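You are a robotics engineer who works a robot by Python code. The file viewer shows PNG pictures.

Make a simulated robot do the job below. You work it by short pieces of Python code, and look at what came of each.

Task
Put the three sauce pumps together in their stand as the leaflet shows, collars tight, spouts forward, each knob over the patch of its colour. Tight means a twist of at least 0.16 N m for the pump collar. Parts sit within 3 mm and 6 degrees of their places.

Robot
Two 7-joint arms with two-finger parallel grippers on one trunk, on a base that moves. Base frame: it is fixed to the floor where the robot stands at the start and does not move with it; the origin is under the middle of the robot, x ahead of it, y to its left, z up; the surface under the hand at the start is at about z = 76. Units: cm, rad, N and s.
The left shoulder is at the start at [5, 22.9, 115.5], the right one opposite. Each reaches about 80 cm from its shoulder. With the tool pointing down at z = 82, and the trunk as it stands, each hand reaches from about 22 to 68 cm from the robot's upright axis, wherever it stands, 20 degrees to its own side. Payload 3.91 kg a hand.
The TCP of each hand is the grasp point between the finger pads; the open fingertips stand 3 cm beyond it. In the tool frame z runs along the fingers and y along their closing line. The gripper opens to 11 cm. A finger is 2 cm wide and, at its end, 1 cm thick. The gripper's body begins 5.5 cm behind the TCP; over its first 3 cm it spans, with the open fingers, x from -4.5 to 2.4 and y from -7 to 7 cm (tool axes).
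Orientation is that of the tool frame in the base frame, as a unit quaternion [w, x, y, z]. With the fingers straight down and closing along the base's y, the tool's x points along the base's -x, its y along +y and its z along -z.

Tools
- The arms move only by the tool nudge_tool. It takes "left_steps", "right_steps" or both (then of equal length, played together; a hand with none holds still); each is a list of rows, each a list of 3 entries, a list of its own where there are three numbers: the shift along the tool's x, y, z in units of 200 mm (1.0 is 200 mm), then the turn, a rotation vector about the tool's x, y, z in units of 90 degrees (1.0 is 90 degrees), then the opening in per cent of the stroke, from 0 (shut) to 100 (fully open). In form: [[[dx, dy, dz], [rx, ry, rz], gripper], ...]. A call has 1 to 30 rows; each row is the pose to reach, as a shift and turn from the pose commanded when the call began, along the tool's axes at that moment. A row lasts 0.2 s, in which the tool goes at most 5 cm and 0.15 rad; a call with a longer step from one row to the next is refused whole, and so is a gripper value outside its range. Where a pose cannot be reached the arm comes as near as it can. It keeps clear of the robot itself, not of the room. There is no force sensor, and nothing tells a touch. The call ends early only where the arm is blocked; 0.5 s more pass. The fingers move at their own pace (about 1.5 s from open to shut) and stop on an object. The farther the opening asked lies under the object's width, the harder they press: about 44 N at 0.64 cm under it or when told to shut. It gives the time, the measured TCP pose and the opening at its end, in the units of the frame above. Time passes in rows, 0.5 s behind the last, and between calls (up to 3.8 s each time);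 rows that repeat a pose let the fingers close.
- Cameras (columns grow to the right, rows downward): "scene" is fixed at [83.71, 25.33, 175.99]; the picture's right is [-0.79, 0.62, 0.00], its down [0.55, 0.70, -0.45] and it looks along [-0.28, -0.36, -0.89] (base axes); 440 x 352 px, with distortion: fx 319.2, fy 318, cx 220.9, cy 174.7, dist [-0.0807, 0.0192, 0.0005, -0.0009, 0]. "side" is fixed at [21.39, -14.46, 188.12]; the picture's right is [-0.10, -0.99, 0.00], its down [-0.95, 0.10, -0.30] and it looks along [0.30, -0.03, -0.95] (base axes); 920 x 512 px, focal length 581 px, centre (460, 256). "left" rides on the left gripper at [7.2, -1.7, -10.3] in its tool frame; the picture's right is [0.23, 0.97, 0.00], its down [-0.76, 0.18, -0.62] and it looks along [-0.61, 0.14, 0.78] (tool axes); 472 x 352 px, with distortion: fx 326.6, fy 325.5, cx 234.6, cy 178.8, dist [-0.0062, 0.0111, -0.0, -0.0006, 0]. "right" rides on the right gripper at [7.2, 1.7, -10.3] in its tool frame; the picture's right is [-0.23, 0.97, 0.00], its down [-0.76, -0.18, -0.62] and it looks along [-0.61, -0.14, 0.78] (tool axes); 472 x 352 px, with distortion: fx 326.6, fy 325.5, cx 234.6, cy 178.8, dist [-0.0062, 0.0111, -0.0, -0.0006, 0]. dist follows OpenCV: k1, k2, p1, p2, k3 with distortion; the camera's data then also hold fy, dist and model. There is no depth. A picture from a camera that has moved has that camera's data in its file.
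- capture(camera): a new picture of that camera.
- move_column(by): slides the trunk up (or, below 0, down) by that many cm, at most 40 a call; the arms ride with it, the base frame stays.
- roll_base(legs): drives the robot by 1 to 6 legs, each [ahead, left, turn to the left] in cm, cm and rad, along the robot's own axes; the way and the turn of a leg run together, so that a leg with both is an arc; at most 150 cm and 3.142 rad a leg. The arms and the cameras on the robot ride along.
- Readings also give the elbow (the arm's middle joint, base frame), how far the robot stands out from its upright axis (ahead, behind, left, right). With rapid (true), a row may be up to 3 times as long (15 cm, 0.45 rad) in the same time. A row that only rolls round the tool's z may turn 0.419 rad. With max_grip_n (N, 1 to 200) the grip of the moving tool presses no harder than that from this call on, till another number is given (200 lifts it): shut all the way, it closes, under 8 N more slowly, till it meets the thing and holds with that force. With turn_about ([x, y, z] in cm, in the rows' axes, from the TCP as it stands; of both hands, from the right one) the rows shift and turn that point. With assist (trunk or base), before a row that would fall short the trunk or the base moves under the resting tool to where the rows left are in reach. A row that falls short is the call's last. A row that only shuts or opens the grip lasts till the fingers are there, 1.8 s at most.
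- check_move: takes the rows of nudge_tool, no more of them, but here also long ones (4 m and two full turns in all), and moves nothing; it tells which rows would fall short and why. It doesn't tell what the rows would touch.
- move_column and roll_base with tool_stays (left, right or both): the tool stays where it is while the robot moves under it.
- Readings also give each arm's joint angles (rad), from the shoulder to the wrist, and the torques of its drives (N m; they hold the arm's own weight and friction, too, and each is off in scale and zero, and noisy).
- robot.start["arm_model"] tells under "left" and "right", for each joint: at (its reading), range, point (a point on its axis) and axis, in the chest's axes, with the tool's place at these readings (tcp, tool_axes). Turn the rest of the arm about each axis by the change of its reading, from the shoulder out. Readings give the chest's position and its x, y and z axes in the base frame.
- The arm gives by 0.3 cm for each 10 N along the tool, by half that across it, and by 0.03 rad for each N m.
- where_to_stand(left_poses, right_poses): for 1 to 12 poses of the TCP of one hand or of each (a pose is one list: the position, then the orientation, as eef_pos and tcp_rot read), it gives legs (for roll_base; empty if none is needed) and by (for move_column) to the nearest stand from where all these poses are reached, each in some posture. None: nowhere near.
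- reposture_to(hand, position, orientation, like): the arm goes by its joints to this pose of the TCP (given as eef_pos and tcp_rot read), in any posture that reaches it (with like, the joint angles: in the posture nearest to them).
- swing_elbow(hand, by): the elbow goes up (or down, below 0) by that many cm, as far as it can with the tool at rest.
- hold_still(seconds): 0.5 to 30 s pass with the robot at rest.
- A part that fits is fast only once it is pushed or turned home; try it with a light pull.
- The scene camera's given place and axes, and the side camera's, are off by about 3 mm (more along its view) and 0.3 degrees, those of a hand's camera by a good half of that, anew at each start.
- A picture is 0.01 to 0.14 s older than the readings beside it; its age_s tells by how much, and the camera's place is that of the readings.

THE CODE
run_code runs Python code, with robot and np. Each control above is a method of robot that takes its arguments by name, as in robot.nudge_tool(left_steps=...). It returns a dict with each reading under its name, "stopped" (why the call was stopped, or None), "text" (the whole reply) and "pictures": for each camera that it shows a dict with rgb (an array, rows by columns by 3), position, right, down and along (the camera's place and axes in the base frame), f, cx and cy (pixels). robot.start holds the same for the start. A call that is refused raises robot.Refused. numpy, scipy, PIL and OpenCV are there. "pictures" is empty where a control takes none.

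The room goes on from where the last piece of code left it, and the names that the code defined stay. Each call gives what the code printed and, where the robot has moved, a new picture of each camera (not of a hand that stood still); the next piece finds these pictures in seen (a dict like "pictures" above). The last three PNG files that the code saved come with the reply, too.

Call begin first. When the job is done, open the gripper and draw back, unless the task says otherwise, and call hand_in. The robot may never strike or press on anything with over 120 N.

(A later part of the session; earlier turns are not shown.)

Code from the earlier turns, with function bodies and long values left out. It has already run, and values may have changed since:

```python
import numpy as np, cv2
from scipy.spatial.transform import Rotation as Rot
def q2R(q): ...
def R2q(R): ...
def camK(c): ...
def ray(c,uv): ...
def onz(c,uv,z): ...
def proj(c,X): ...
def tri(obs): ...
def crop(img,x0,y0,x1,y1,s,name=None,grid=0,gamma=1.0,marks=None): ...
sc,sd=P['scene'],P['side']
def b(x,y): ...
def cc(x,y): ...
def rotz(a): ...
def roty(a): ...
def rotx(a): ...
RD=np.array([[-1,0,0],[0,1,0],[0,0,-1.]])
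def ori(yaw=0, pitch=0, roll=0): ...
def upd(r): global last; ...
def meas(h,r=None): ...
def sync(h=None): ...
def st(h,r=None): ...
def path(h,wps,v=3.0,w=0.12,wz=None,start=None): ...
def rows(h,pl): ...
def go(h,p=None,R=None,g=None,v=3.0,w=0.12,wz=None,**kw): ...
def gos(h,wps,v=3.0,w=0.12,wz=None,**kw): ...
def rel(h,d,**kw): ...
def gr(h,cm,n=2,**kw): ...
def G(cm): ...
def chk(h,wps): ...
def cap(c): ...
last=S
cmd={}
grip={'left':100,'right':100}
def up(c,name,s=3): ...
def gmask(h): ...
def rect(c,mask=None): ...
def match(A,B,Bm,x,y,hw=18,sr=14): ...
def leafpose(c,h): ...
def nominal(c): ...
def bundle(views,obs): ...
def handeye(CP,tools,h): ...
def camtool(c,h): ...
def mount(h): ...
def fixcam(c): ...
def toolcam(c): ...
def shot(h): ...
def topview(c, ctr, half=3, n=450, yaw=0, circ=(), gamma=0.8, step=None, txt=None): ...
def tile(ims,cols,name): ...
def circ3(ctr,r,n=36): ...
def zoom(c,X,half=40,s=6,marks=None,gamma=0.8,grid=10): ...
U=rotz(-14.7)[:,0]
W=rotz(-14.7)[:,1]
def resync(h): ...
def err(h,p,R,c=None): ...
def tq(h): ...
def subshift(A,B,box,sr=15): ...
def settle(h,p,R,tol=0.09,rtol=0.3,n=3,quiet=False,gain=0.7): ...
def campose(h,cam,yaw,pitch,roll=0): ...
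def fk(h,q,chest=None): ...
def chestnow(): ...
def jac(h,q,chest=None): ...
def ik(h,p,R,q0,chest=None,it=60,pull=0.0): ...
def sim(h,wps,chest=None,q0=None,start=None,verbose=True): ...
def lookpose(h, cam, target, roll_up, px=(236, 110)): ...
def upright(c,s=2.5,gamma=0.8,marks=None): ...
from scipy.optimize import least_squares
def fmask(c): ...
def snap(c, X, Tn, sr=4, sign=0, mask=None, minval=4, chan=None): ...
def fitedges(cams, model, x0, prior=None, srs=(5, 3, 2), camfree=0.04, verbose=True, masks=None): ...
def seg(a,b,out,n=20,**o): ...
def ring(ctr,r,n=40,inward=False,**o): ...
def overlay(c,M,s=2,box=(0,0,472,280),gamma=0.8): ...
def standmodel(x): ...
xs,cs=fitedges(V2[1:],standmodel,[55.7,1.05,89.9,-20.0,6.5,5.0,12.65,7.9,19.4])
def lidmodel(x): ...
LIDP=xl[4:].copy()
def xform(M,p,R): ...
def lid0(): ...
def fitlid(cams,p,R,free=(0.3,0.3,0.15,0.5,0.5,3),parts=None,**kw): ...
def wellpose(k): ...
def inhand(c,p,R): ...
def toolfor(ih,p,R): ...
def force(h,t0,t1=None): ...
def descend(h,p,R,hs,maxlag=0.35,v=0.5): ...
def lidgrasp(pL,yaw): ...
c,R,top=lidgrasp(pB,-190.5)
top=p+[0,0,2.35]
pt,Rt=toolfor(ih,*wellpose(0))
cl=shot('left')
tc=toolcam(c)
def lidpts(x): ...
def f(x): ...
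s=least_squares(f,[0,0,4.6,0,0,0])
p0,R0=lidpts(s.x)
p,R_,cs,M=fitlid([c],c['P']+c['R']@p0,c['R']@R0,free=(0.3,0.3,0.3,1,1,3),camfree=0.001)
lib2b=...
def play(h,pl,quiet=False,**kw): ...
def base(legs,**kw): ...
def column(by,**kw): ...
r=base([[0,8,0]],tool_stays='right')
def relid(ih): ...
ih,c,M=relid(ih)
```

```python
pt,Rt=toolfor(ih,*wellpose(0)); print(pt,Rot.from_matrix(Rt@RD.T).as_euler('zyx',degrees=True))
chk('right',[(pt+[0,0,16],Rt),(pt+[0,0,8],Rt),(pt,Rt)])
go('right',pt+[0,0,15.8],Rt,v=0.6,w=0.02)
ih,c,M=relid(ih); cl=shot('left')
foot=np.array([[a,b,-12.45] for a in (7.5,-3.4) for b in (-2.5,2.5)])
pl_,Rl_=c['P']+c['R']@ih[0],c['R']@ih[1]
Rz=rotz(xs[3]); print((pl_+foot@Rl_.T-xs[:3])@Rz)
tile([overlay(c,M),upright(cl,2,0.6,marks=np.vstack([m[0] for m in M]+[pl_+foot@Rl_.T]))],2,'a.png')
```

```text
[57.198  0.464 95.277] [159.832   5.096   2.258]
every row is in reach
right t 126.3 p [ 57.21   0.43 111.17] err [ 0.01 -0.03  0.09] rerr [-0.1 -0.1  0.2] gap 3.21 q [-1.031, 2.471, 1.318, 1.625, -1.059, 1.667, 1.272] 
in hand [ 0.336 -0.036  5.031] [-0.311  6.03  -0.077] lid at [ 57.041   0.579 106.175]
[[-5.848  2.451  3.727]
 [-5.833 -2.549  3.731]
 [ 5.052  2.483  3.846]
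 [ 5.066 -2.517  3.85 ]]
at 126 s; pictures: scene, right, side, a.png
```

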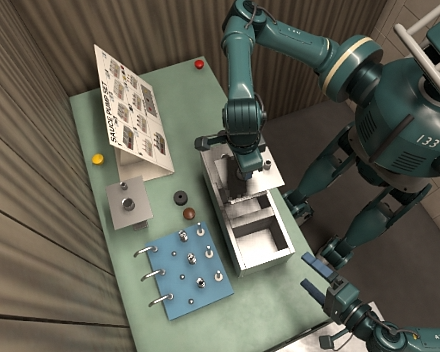

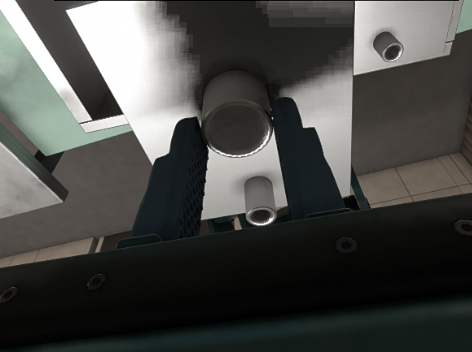

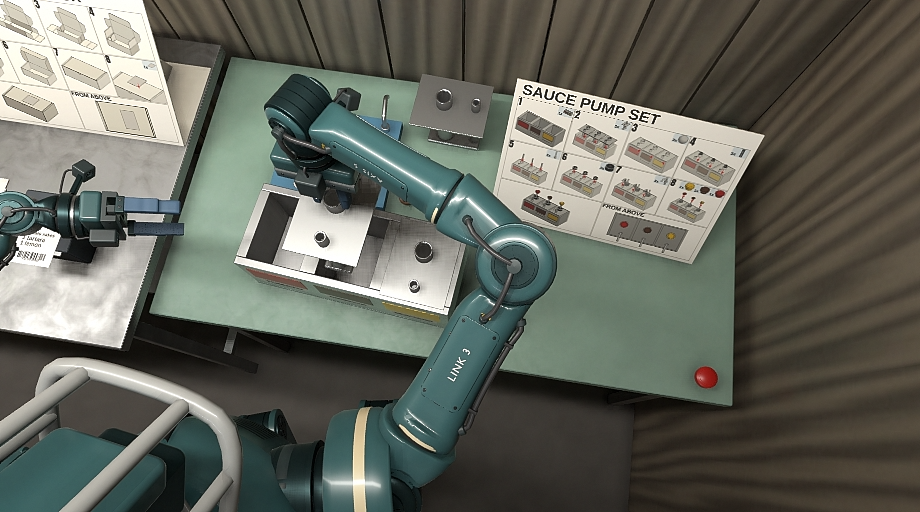

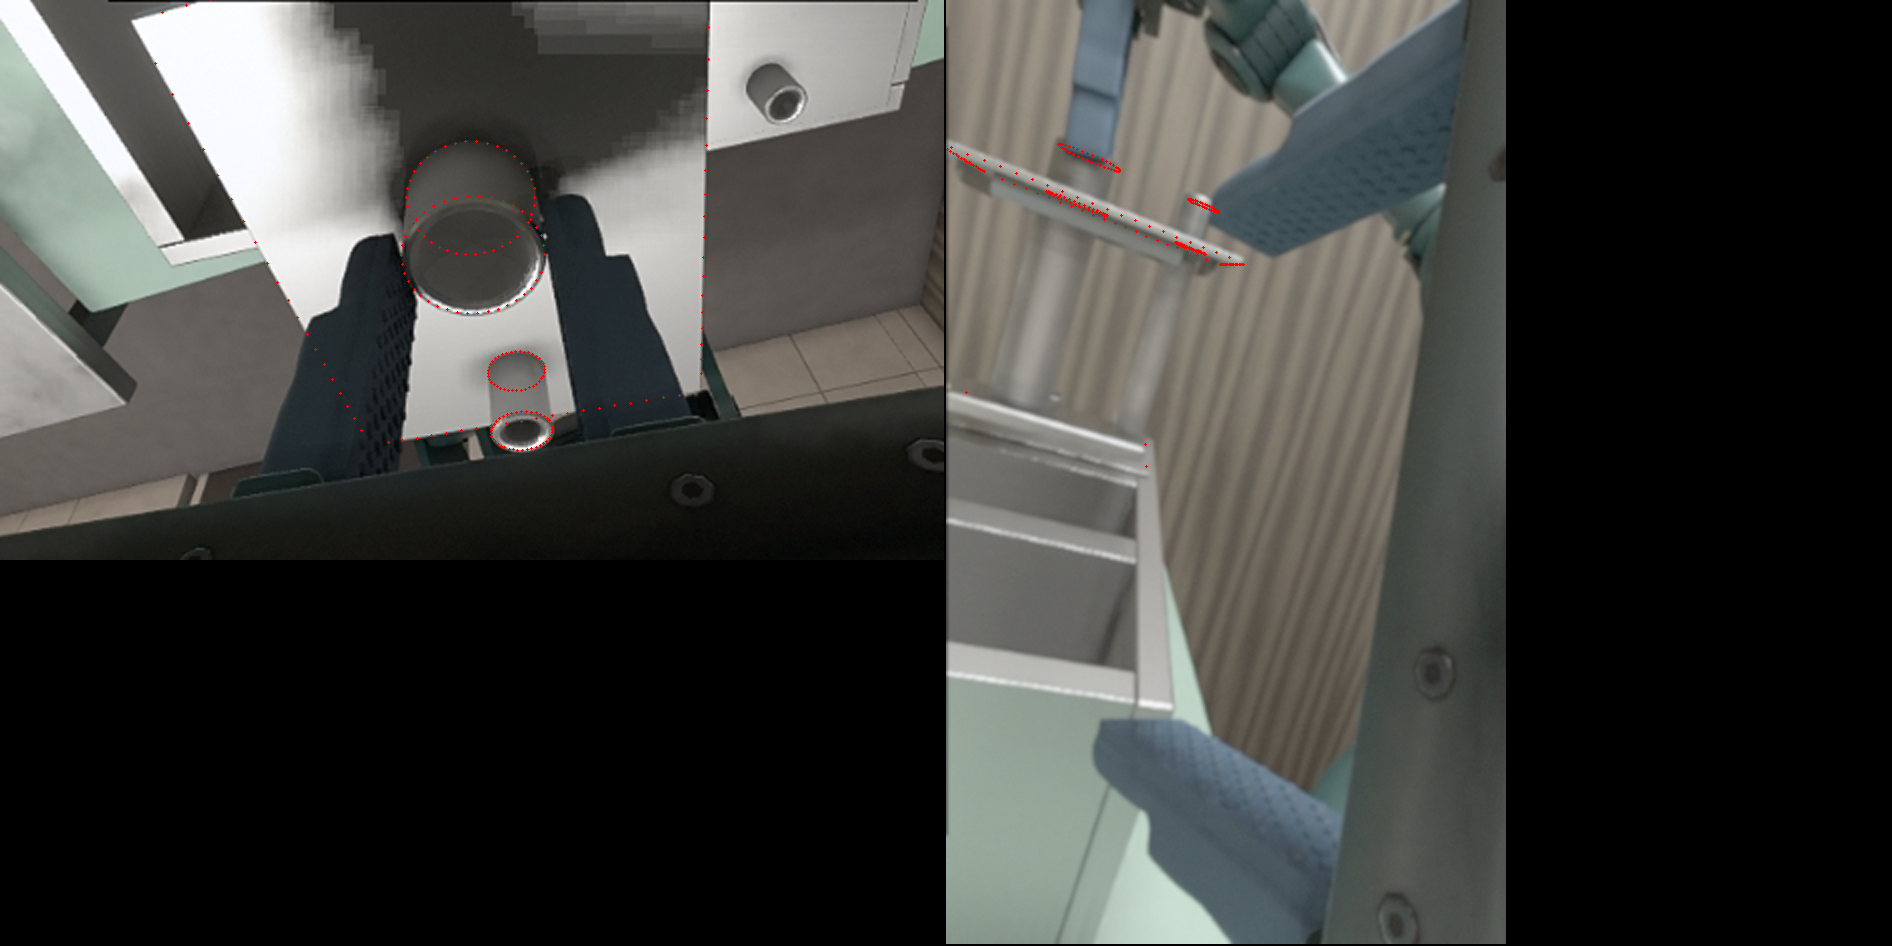

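```python
pt,Rt=toolfor(ih,*wellpose(0)); off=0.35*Rz[:,0]
gos('right',[(pt+off+[0,0,14],Rt),(pt+off+[0,0,9],Rt)],v=0.8,w=0.02)
ih,c,M=relid(ih)
pt,Rt=toolfor(ih,*wellpose(0))
go('right',pt+[0,0,1.6],Rt,v=1.0,w=0.02)
ih,c,M=relid(ih)
pt,Rt=toolfor(ih,*wellpose(0))
c=settle('right',pt+[0,0,1.4],Rt)
cl=shot('left')
tile([overlay(c,standmodel(xs)+xform(lid0(),c['P']+c['R']@ih[0],c['R']@ih[1])),zoom(cl,[56,0,92],half=70,s=5)],2,'a.png')
```

```text
right t 128.7 p [ 57.41   0.3  104.54] err [-0.13 -0.05  0.29] rerr [-0.2  0.2  0.2] gap 3.21 q [-1.033, 2.48, 1.114, 1.691, -1.063, 1.457, 1.237] 
in hand [ 0.353 -0.032  5.029] [-0.303  6.493 -0.031] lid at [57.269  0.47  99.417]
right t 130.7 p [57.25  0.61 97.03] err [0.01 0.15 0.18] rerr [-0.1 -0.1 -0. ] gap 3.21 q [-1.121, 2.498, 1.004, 1.738, -1.136, 1.276, 1.251] 
in hand [ 0.355 -0.032  5.073] [-0.686  6.77   0.029] lid at [57.086  0.712 91.904]
settle 3 err [-0.01  0.01 -0.04] [-0.06  0.2   0.1 ]
at 133 s; pictures: scene, right, side, a.png
```

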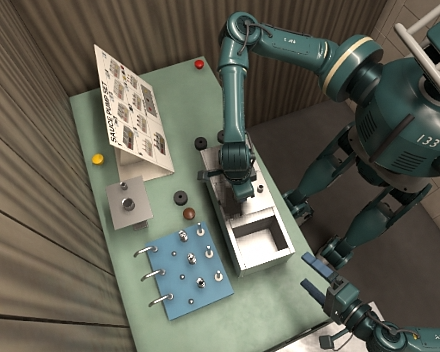

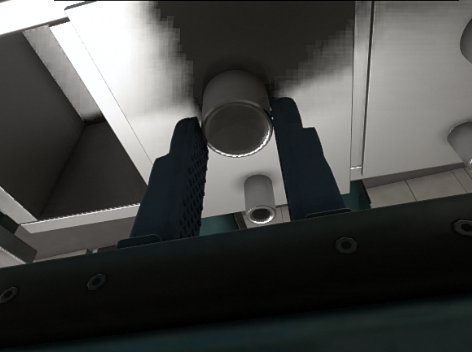

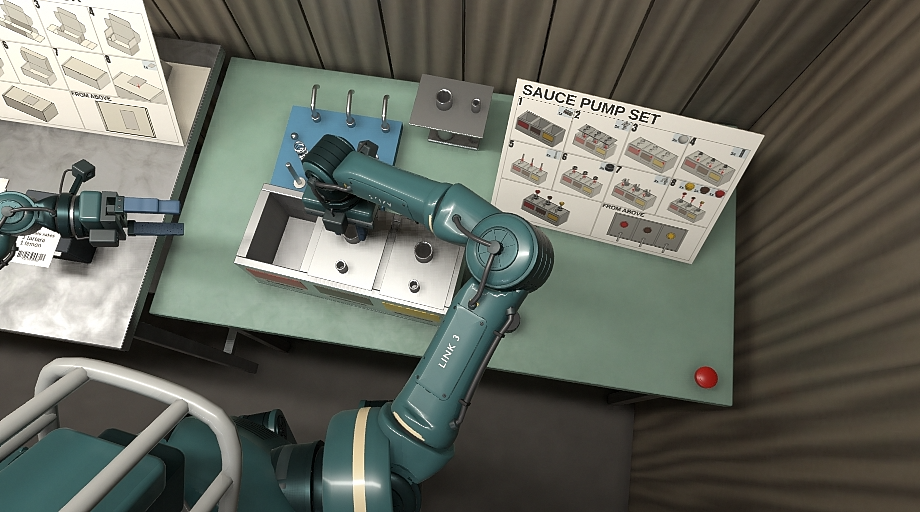

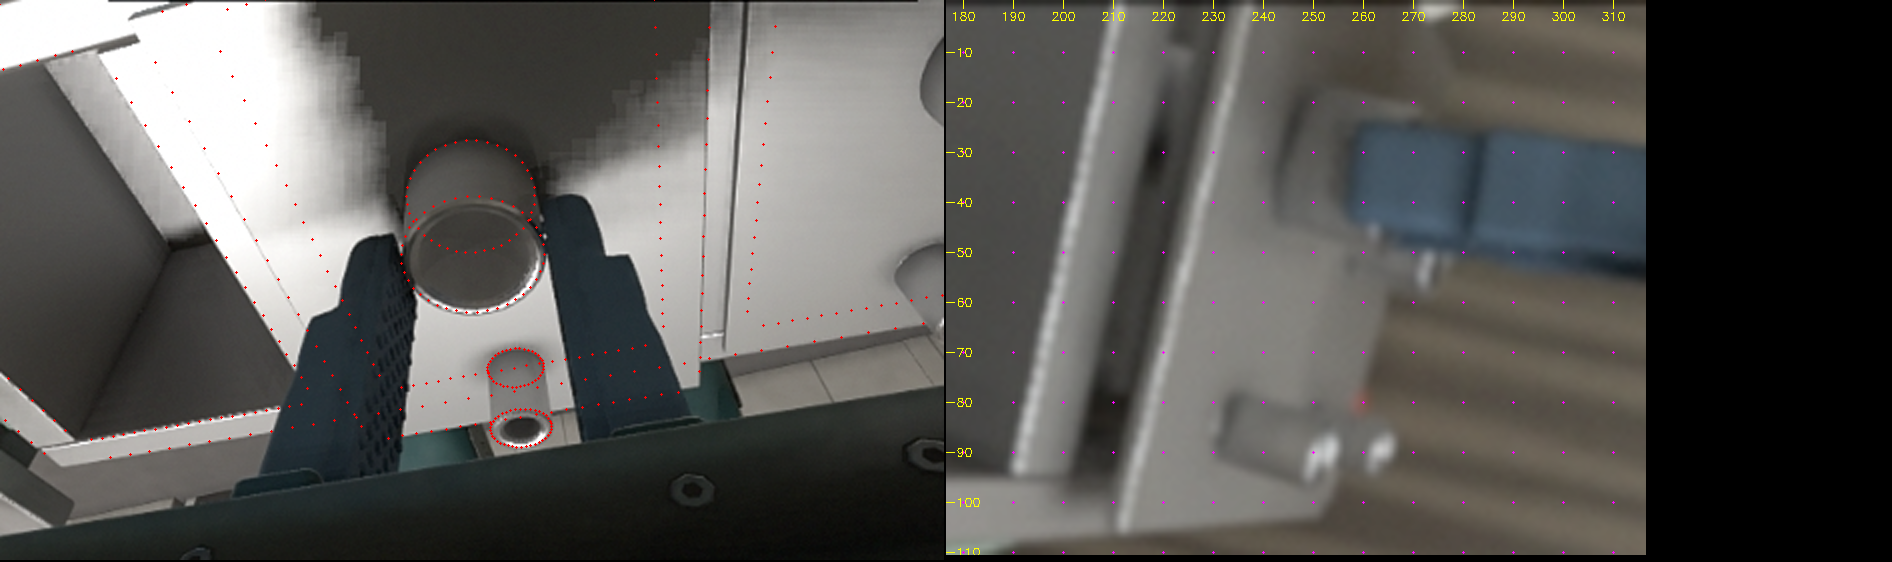

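```python
c=descend('right',pt,Rt,[1.0,0.6,0.3,0.0,-0.25])
ih,c,M=relid(ih)
cl=shot('left')
tile([overlay(c,standmodel(xs)+M),zoom(cl,[56,0,92],half=70,s=5)],2,'a.png')
```

```text
+1.00 z 96.30 err [-0.07  0.12  0.01] rot [-0.1 -0.  -0.1] F [0.3 0.  0.3] gap 3.21
+0.60 z 95.82 err [-0.14  0.11 -0.07] rot [-0.1  0.  -0.1] F [ 0.  -0.6 -0.4] gap 3.21
+0.30 z 95.55 err [-0.13  0.06 -0.05] rot [-0.1 -0.  -0.1] F [ 0.1 -0.6  0.4] gap 3.21
+0.00 z 95.42 err [-0.12  0.07  0.12] rot [-0.2  0.2 -0. ] F [ 0.1 -0.5  1.5] gap 3.21
-0.25 z 95.32 err [-0.11  0.03  0.28] rot [-0.5  0.3  0. ] F [-0.1 -1.3  7.2] gap 3.21
in hand [ 0.304 -0.047  5.197] [-0.1    6.182 -0.249] lid at [56.863  0.616 90.126]
at 136 s; pictures: scene, right, side, a.png
```

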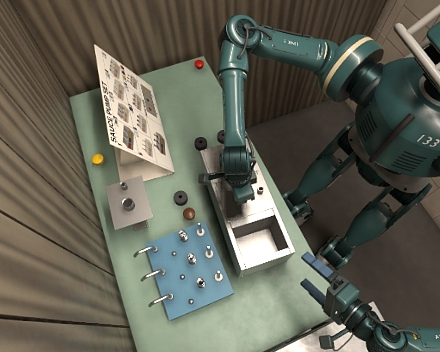

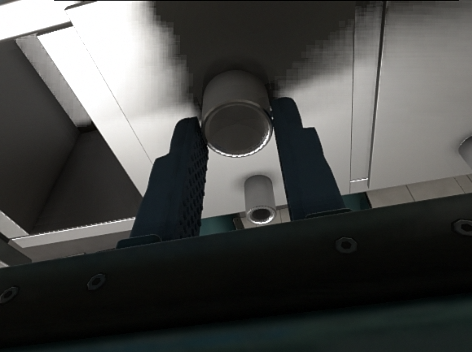

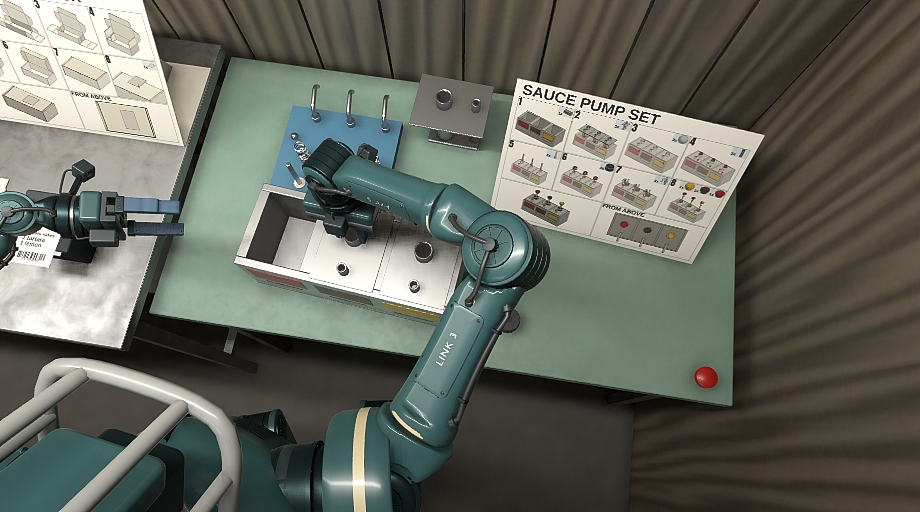

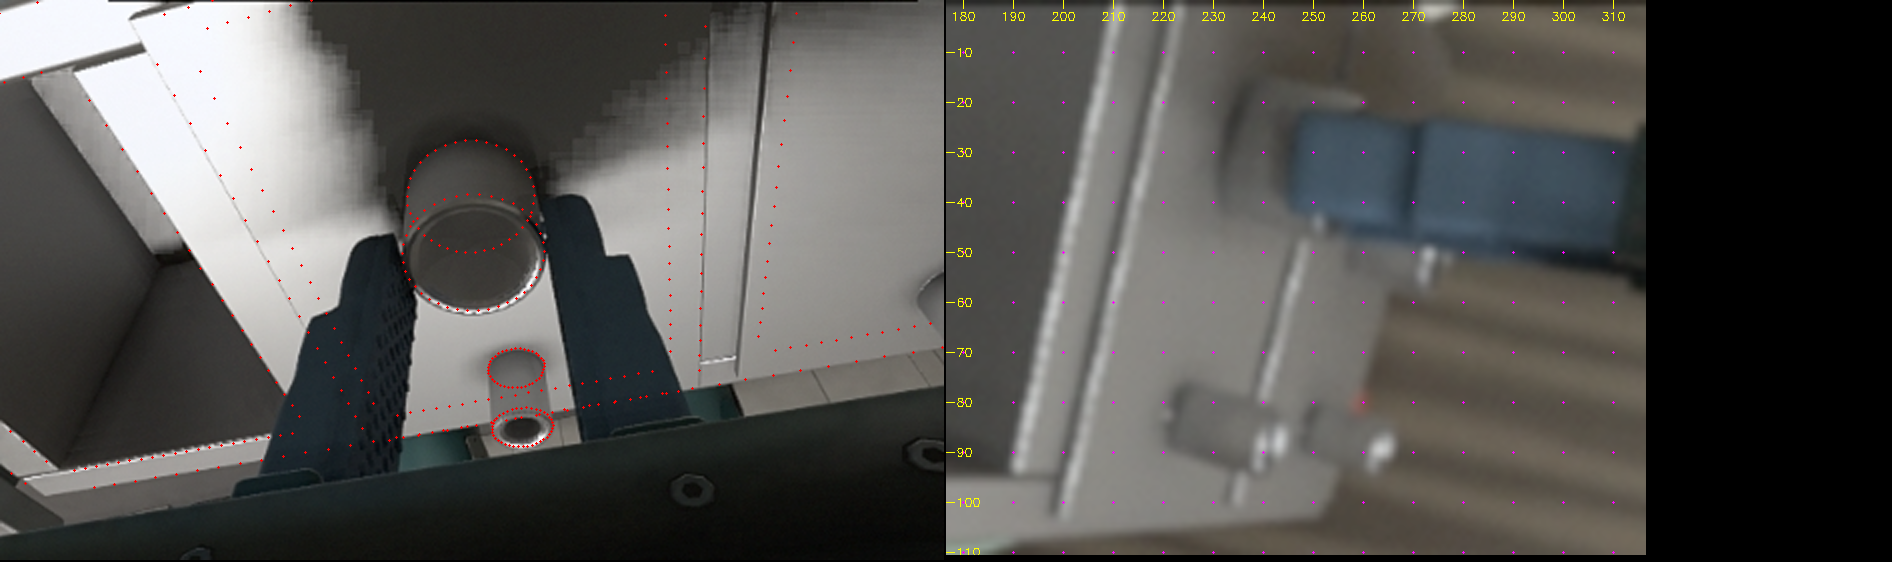

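```python
go('right',pt+[0,0,0.05],Rt)
gr('right',6); rel('right',[0,0,8],v=2)
cB=shot('right')
wps=[([55,-8,106],ori(-180)),([48,-22,106],ori(-150))]
sim('right',wps); chk('right',wps)
r=gos('right',wps); print(r['right_elbow'])
```

```text
right t 136.8 p [57.11  0.31 95.32] err [-0.14 -0.11 -0.02] rerr [-0.2  0.1  0.1] gap 3.21 q [-1.143, 2.501, 0.981, 1.74, -1.147, 1.237, 1.248] 
right t 137.8 p [57.11  0.31 95.33] err [-0.14 -0.11 -0.01] rerr [-0.2  0.1  0.1] gap 6.02 q [-1.145, 2.501, 0.979, 1.738, -1.147, 1.237, 1.246] 
right t 139.1 p [ 57.23   0.42 103.32] err [-0.02 -0.   -0.02] rerr [-0.2  0.1  0.1] gap 6.02 q [-1.007, 2.496, 1.04, 1.702, -1.03, 1.396, 1.216] 
q [-0.88  2.22  1.03  1.86 -1.18  1.49  0.82] worst 0.0 elbow [ 33.2 -28.6 126.6] wrist [ 55.  -8. 125.]
q [-0.72  1.72  1.    1.98 -1.36  1.77  0.02] worst 0.0 elbow [ 21.9 -35.5 118.5] wrist [ 48. -22. 125.]
every row is in reach
right t 141.5 p [ 47.97 -21.98 106.  ] err [-0.03  0.02  0.  ] rerr [-0.2 -0.3  0.3] gap 6.02 q [-0.613, 1.724, 0.883, 1.984, -1.351, 1.756, 0.012] 
[21.69, -35.22, 119.01]
at 141 s; pictures: scene, right, side
```

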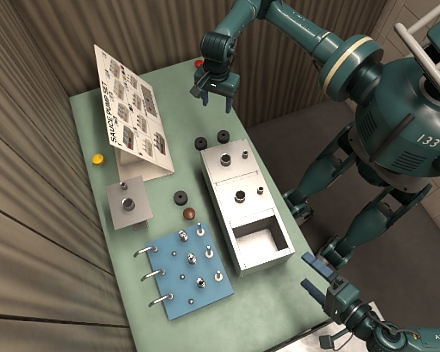

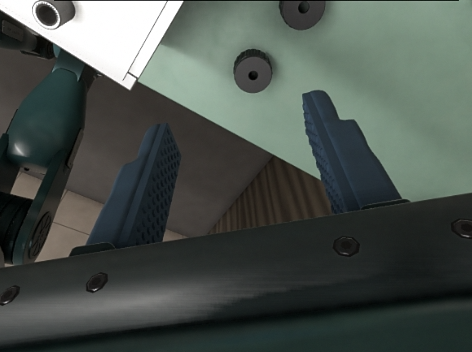

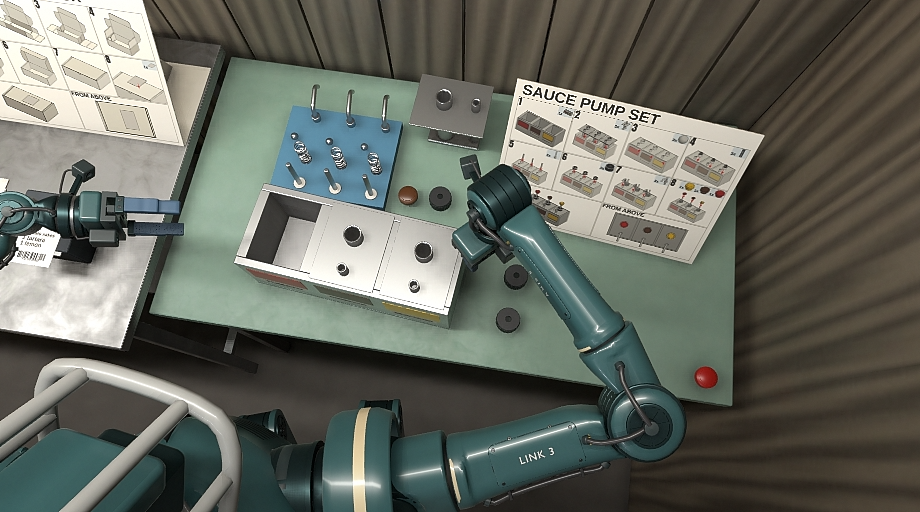

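```python
q0=np.array(last['right_joint angles']); p,R=cmd['right']
q1,e=ik('right',p,R,[1.65,1.4,-1.35,1.98,-1.4,1.8,0.0]); print(q1,e)
for t in np.linspace(0,1,6): 
    a=fk('right',q0+(q1-q0)*t); print(a[0].round(1),a[2][3].round(1))
def repost(h,p,R,like):
    r=upd(robot.reposture_to(hand=h,position=[float(a) for a in p],orientation=R2q(R),like=[float(a) for a in like])); cmd[h]=(np.array(p,float),R); st(h); return r
r=repost('right',p,R,q1)
```

```text
[ 1.678  1.441 -1.338  1.978 -1.419  1.875  0.039] 0.00029479711701242353
[ 47.9 -22.1 106.1] [ 21.6 -35.5 119. ]
[ 46.5 -24.4 106. ] [ 19.3 -35.8 118.1]
[ 45.8 -25.1 105.3] [ 18.5 -36.  116.4]
[ 46.1 -24.4 104.7] [ 19.2 -36.  114.9]
[ 47.1 -23.  104.9] [ 21.  -35.9 114.5]
[ 48. -22. 106.] [ 22.8 -35.5 115.7]
right t 146.6 p [ 48.   -22.04 105.84] err [ 0.   -0.04 -0.16] rerr [0.1 0.1 0.1] gap 6.02 q [1.368, 1.428, -1.011, 1.981, -1.445, 1.911, 0.04]
at 147 s; pictures: scene, side
```

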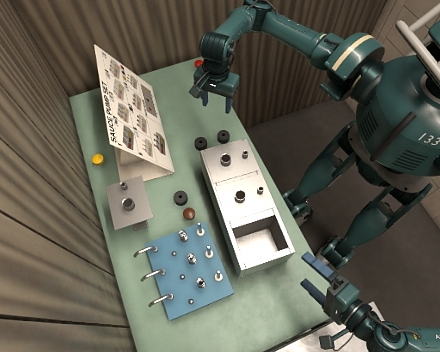

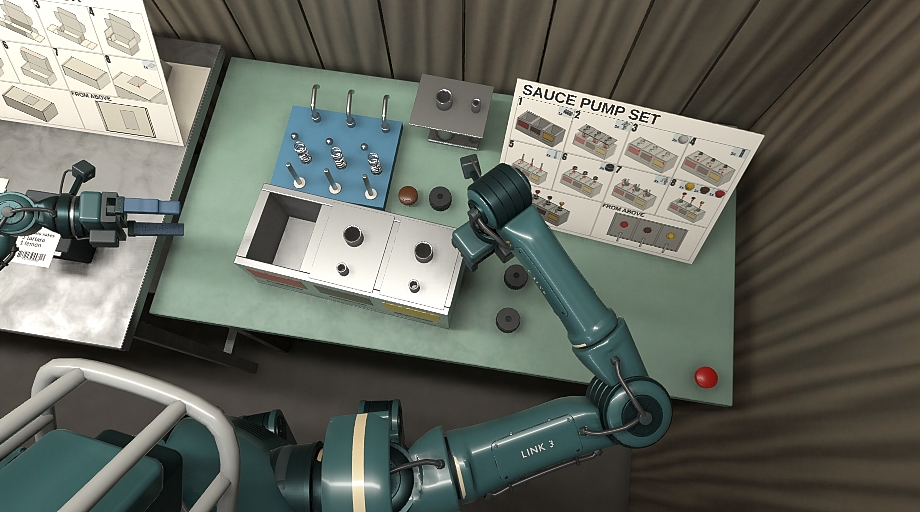

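```python
go('right',[55,-8,108],ori(-130),g=100)
r=rel('left',[-4,0,9]); print(r['left_elbow'])
def basepose():
    cp,cR=chestnow(); return cp[0],cp[1],np.arctan2(cR[1,0],cR[0,0])
def baseto(x,y,hd,**kw):
    x0,y0,h0=basepose(); d=rotz(-np.degrees(h0))@np.array([x-x0,y-y0,0]); dh=np.radians(hd)-h0
    legs=[]
    if np.hypot(d[0],d[1])>0.7: legs.append([float(d[0]),float(d[1]),0.0])
    if abs(dh)>0.015: legs.append([0.0,0.0,float(dh)])
    if legs: return base(legs,**kw)
baseto(17,19,0)
baseto(17,19,25); st('right'); st('left'); print(last['stands out'])
```

```text
right t 148.2 p [ 55.13  -7.94 107.81] err [ 0.13  0.06 -0.19] rerr [-0.   0.1  0.1] gap 10.95 q [1.737, 0.962, -1.388, 1.838, -1.389, 1.852, 0.037] 
left t 150.1 p [ 55.89  29.67 110.52] err [0.27 0.37 0.08] rerr [-0.1 -0.   0.2] gap 11.0 q [1.412, 1.066, -1.288, 1.874, -0.663, 0.925, 0.452] 
[33.62, 67.04, 112.82]
base [17.27, 18.93, 0.0] [16.85, 19.08, 114.91] None []
base [16.81, 18.53, 0.434] [16.75, 19.03, 114.94] None []
right t 153.0 p [ 66.93  13.92 107.9 ] err [0. 0. 0.] rerr [0. 0. 0.] gap 10.95 q [1.73, 0.965, -1.388, 1.841, -1.395, 1.847, 0.035] 
left t 153.0 p [ 51.73  48.21 110.4 ] err [0. 0. 0.] rerr [0. 0. 0.] gap 11.0 q [1.412, 1.068, -1.288, 1.876, -0.663, 0.923, 0.452] 
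[53.9, 29.5, 55.9, 53.8]
at 153 s; pictures: scene, right, left, side
```

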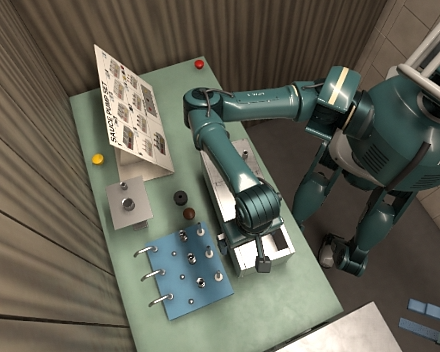

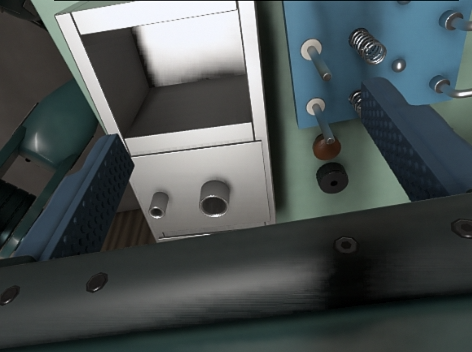

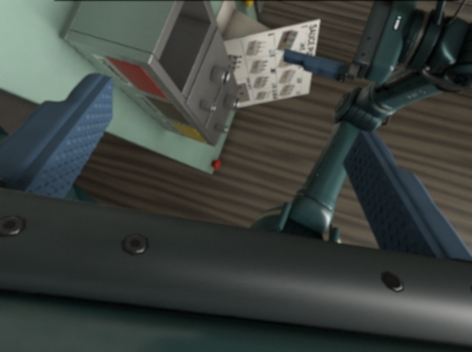

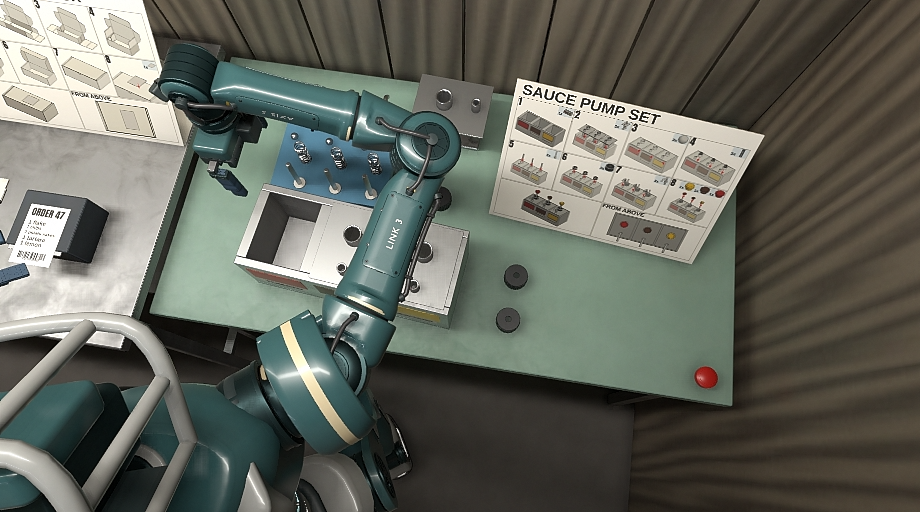

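```python
V3=[]
for p,y in [([76,12,97],-105),([80,4,96],-105),([82,-2,96],-105),([78,5,96],-15),([72,4,97],-15),([76,-5,97],-15),([81,-17,100],-20),([83,-16,100],-107)]:
    if p[1]<-10 and cmd['right'][0][2]<99: rel('right',[0,0,3],quiet=True)
    r=go('right',p,ori(y),v=4,w=0.14,quiet=True); V3.append(shot('right')); print(r['right_elbow'],r['right_joint angles'])
tile([crop(v,0,0,472,280,2,grid=20,gamma=0.8) for v in V3[:4]],2,'a.png')
tile([crop(v,0,0,472,280,2,grid=20,gamma=0.8) for v in V3[4:]],2,'b.png')
```

```text
[59.26, -12.43, 114.04] [1.522, 0.932, -1.473, 1.539, -1.6, 1.627, -0.269]
[57.39, -16.25, 113.71] [1.494, 1.059, -1.459, 1.414, -1.611, 1.606, -0.522]
[56.0, -17.73, 113.98] [1.464, 1.114, -1.429, 1.295, -1.627, 1.6, -0.696]
[57.2, -16.78, 114.03] [1.459, 1.079, -1.431, 1.515, -1.628, 1.604, -2.012]
[54.03, -20.53, 114.27] [1.452, 1.227, -1.407, 1.796, -1.597, 1.63, -1.878]
[51.75, -22.86, 114.46] [1.422, 1.344, -1.382, 1.62, -1.597, 1.618, -2.171]
[51.62, -22.73, 115.02] [1.463, 1.342, -1.311, 1.168, -1.648, 1.705, -2.538]
[53.58, -21.18, 115.08] [1.438, 1.258, -1.265, 1.075, -1.691, 1.709, -1.03]
at 166 s; pictures: scene, right, side, a.png, b.png
```

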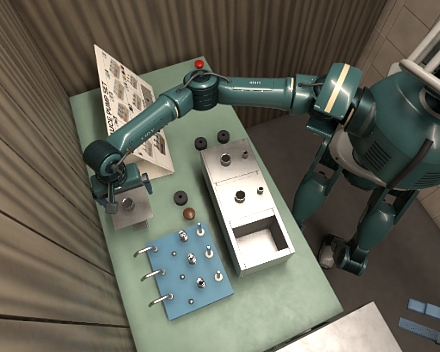

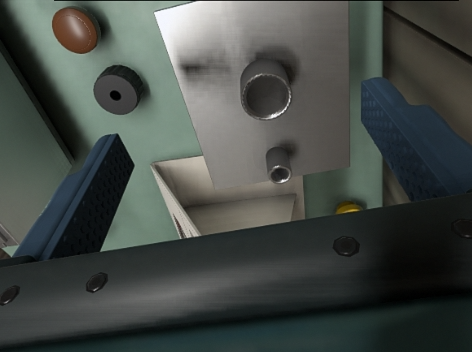

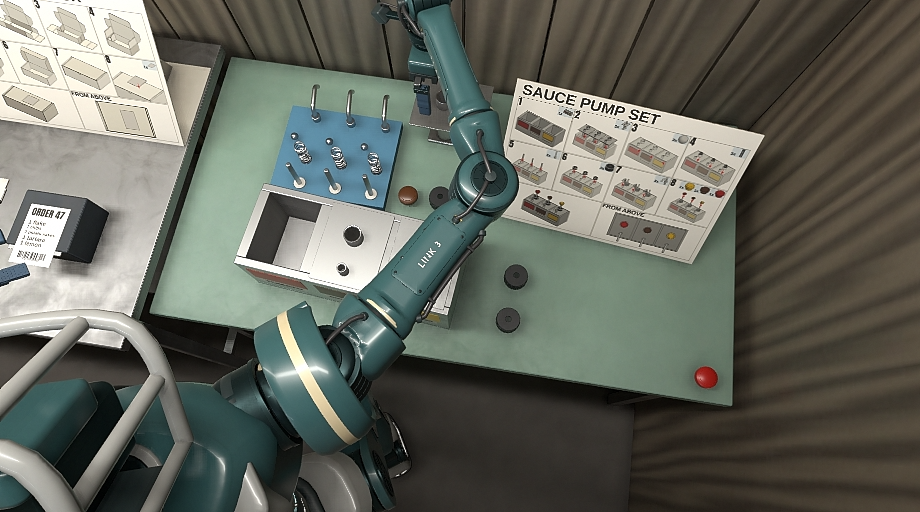

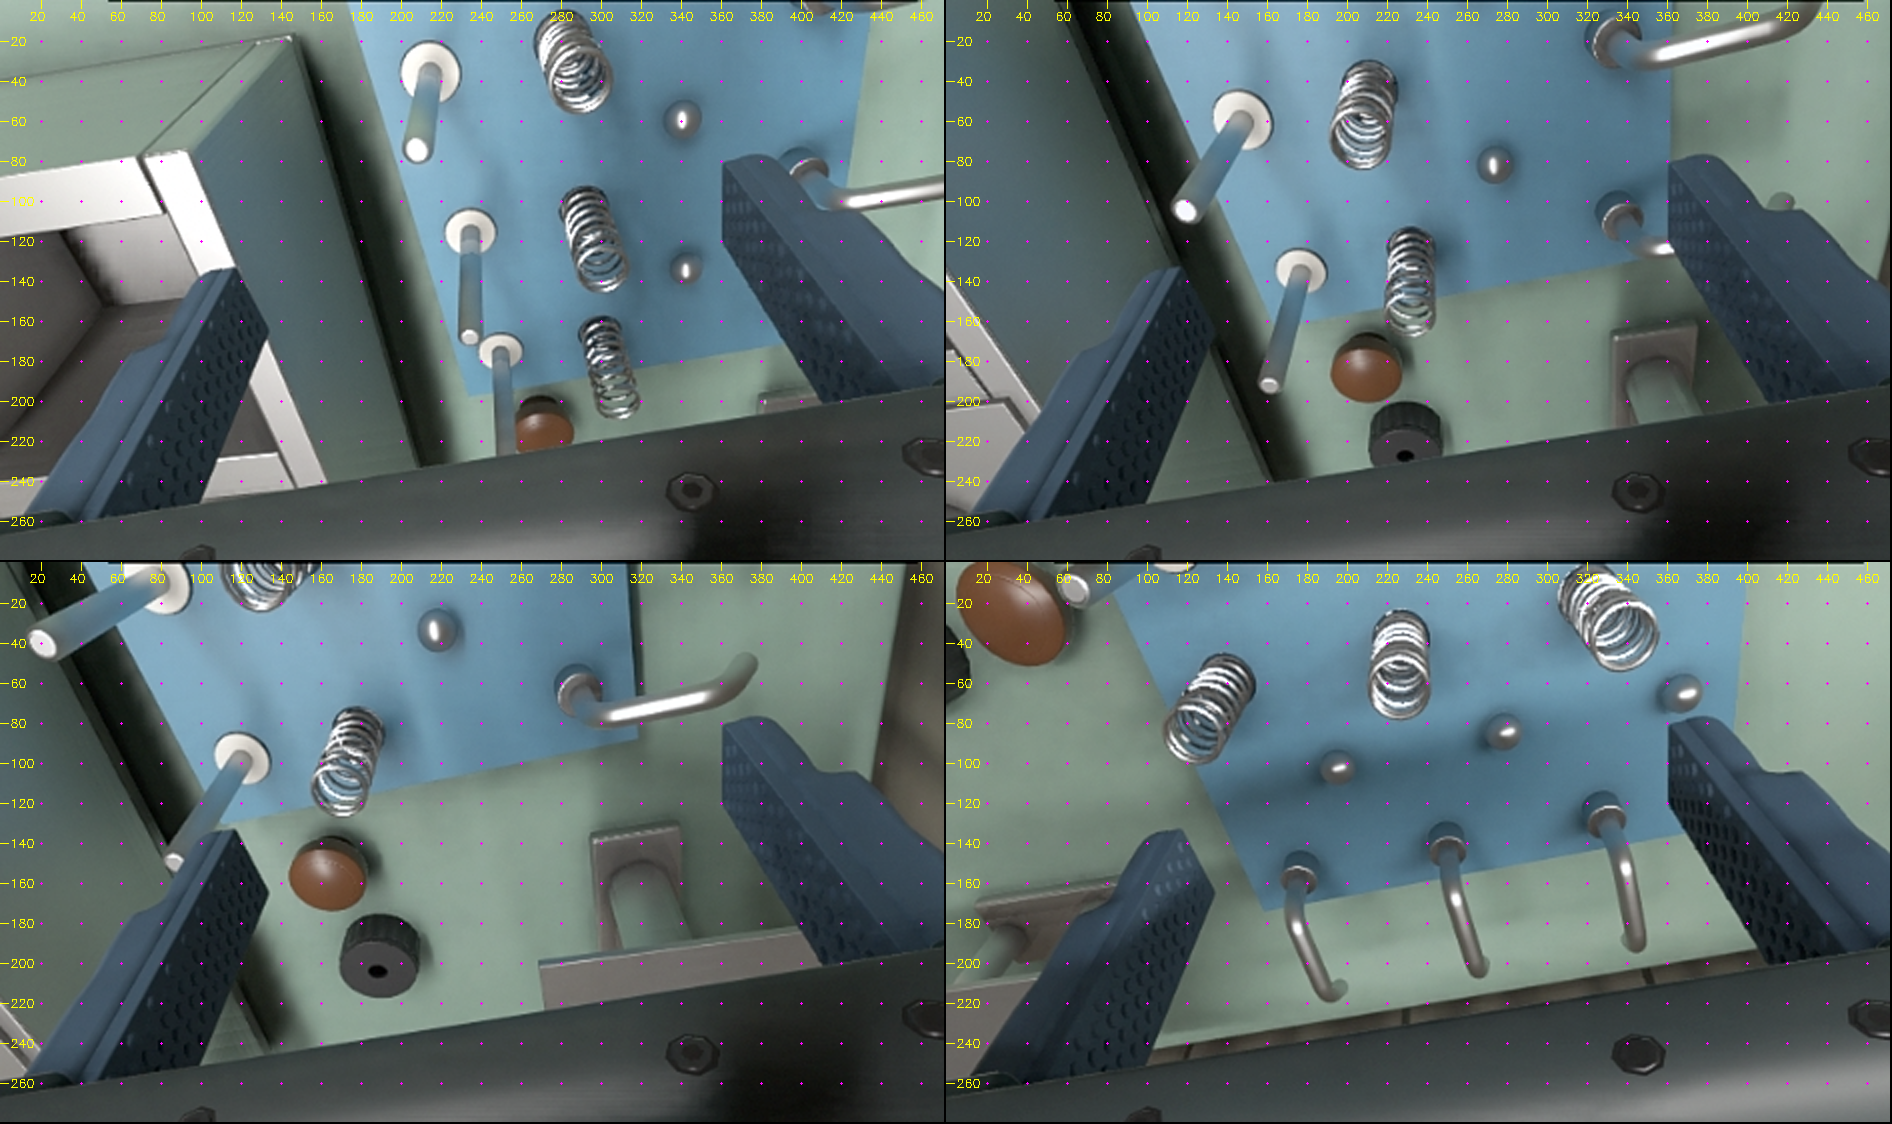

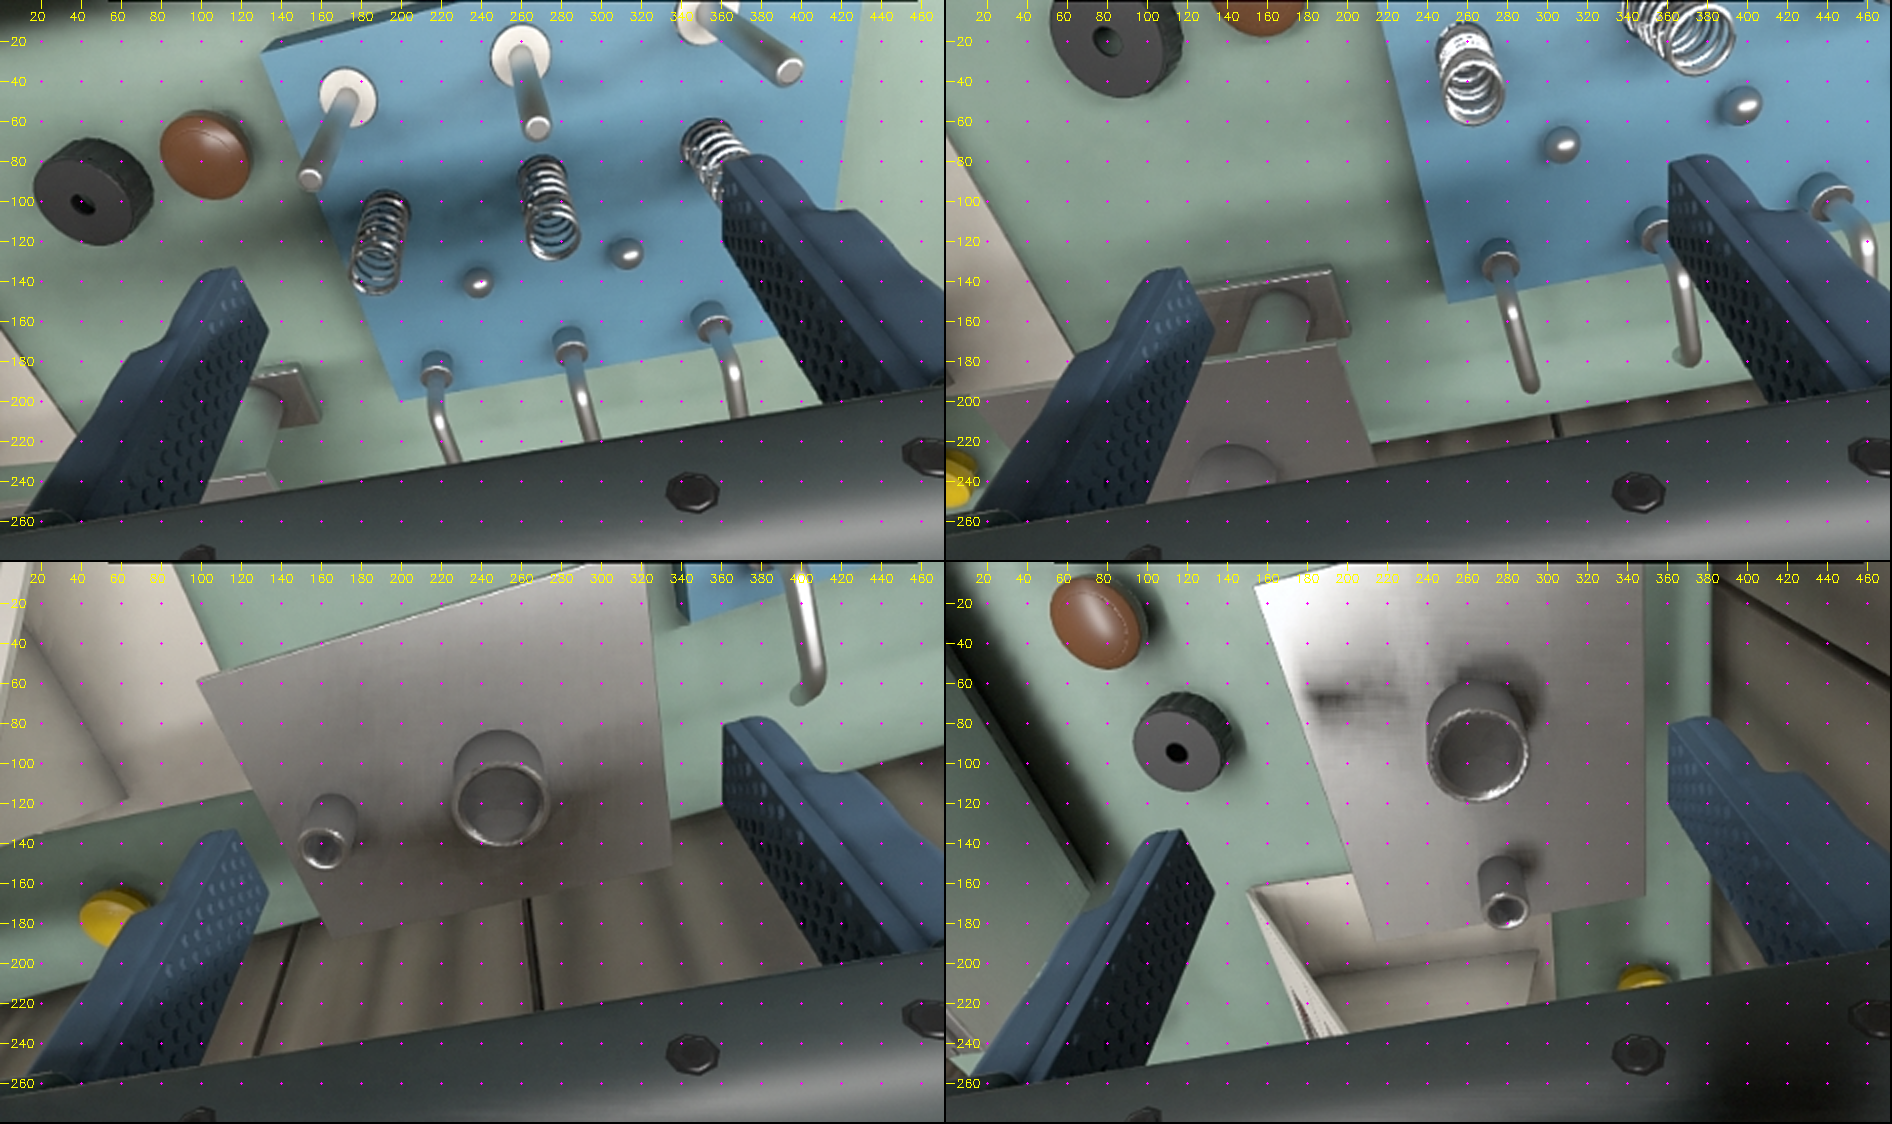

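```python
a0,a1,a2,a3,a4,a5,a6,a7=V3
def T3(n,*o):
    X,r=tri(list(o)); print(n,X.round(2),'u,w',round(X@U,2),round(X@W,2),r); return X
BALL=[T3('ball R',(a0,(342,134.5)),(a3,(195,102)),(a4,(238.5,140.5)),(a5,(307.5,71.5)),(a1,(273.5,81.5)),(a2,(217.5,34)))] if False else None
print(proj(a0,[80.8,-0.6,79.8]),proj(a1,[80.8,-0.6,79.8]),proj(a2,[80.8,-0.6,79.8]))
bR=T3('ball R',(a0,(342,134.5)),(a3,(195,102)),(a4,(238.5,140.5)),(a5,(307.5,71.5)),(a1,(273.5,81.5)),(a2,(217.5,34)))
bM=T3('ball M',(a0,(340.5,58.5)),(a3,(278,84)),(a4,(312,126)),(a5,(397.5,52)))
bL=onz(a3,(366.5,65),bM[2]); print(bL)
rR=T3('rod R',(a1,(161,191.5)),(a2,(86,148)),(a4,(154.5,89.5)),(a3,(63,13.5)))
rM=T3('rod M',(a0,(234,168)),(a1,(119,104.5)),(a2,(20.5,40.5)),(a4,(268,63)))
rL=T3('rod L',(a0,(207.5,74)),(a4,(394.5,35)))
dR=T3('disc R',(a0,(249.5,175)),(a1,(177,135)),(a2,(120,97.5)),(a4,(173,47.5)))
dM=T3('disc M',(a0,(234.5,115)),(a1,(147.5,59)),(a4,(259.5,27)))
sR=T3('spring R',(a0,(307,199)),(a1,(231.5,156)),(a2,(169,114)),(a3,(122.5,85)),(a4,(186.5,134.5)),(a5,(262,46)))
sM=T3('spring M',(a0,(299.5,133)),(a1,(206.5,68)),(a3,(226,63)),(a4,(275.5,116)))
sL=T3('spring L',(a0,(289.5,39)),(a3,(338,37)))
oR=T3('spout R',(a1,(336.5,109.5)),(a2,(289,67)),(a3,(175.5,158)),(a4,(218,186)),(a5,(276.5,131.5)))
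oM=T3('spout M',(a3,(250,143.5)),(a4,(284.5,175)),(a1,(335,23)))
oL=T3('spout L',(a3,(329.5,128.5)),(a4,(356,162)))
T3('tray corner',(a0,(234,197.5)),(a4,(130,26.5))); T3('tray corner2',(a2,(318.5,88)),(a3,(158,174)),(a4,(200,201)),(a5,(251,151)))
T3('brown',(a1,(209.5,185)),(a2,(163,157.5)),(a4,(102,78)),(a7,(74,30)))
T3('collar3',(a1,(229,227.5)),(a2,(188,203.5)),(a4,(41,101)),(a7,(114.5,94.5)),(a5,(80,20)))
T3('yellow',(a6,(57,177)),(a7,(347,210)),(sc,cc(151,516)))
T3('leaflet base',(a6,(63,117)),(a7,(294.5,193.5))); T3('leaf fl',(a7,(150,162)),(sd,(489,213.5)))
pA,RA,cs,MA=fitlid([a6,a7],[83.6,-17.8,88.48],rotz(-106.5),free=(0.4,0.4,0.1,0.1,0.1,2),srs=(7,4,2)); print(pA,Rot.from_matrix(RA).as_euler('zyx',degrees=True))
tile([overlay(c,MA) for c in cs],2,'a.png')
print('back edge',[ (onz(a7,p,76)@U).round(1) for p in [(382,20),(382,200)]],[ (onz(a3,p,76)@U).round(1) for p in [(110,242),(390,194)]])
```

```text
[342.382 137.73 ] [272.381  85.631] [215.14   35.687]
ball R [80.97 -0.68 79.25] u,w 78.5 19.89 [0.09 0.04 0.07 0.12 0.13 0.05]
ball M [83.06  6.48 79.06] u,w 78.69 27.35 [0.14 0.04 0.12 0.13]
[85.003 13.639 79.063]
rod R [70.5  -1.34 87.22] u,w 68.53 16.6 [0.11 0.12 0.14 0.09]
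rod M [72.41  5.82 87.09] u,w 68.57 24.01 [0.1  0.07 0.05 0.12]
rod L [74.45 13.07 87.15] u,w 68.69 31.53 [0.11 0.11]
disc R [70.4  -1.4  78.56] u,w 68.45 16.51 [0.05 0.04 0.03 0.11]
disc M [72.42  5.85 78.51] u,w 68.57 24.04 [0.07 0.07 0.13]
spring R [75.73 -2.9  83.95] u,w 73.99 16.41 [0.19 0.08 0.06 0.05 0.08 0.17]
spring M [77.73  4.35 83.94] u,w 74.08 23.93 [0.14 0.07 0.13 0.1 ]
spring L [79.77 11.58 83.84] u,w 74.22 31.44 [0.09 0.09]
spout R [84.9  -5.42 79.79] u,w 83.5 16.3 [0.12 0.09 0.05 0.07 0.09]
spout M [86.93  1.71 79.76] u,w 83.65 23.71 [0.05 0.01 0.05]
spout L [89.33  9.   79.2 ] u,w 84.12 31.37 [0.01 0.01]
tray corner [67.32 -3.59 78.53] u,w 66.03 13.61 [0.08 0.08]
tray corner2 [86.39 -8.83 78.85] u,w 85.81 13.38 [0.03 0.11 0.08 0.05]
brown [69.64 -8.8  78.11] u,w 69.6 9.16 [0.16 0.01 0.16 0.04]
collar3 [ 68.58 -15.34  78.55] u,w 70.23 2.57 [0.06 0.11 0.07 0.01 0.13]
yellow [ 83.87 -47.36  75.81] u,w 93.14 -24.53 [0.34 0.55 0.23]
leaflet base [ 78.58 -38.95  76.77] u,w 85.89 -17.74 [0.06 0.06]
leaf fl [ 64.77 -24.87  76.37] u,w 68.96 -7.62 [0.02 0.02]
fit [ 0.182 -0.199  0.031 -0.164 -0.2   -1.317] n [147, 126] med 0.32 shift [[-0.06, 0.03, -0.02], [0.06, -0.03, 0.02]]
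[ 83.782 -17.999  88.511] [-107.817   -0.198   -0.166]
back edge [np.float64(97.7), np.float64(97.6)] [np.float64(97.5), np.float64(97.4)]
at 166 s; pictures: a.png
```

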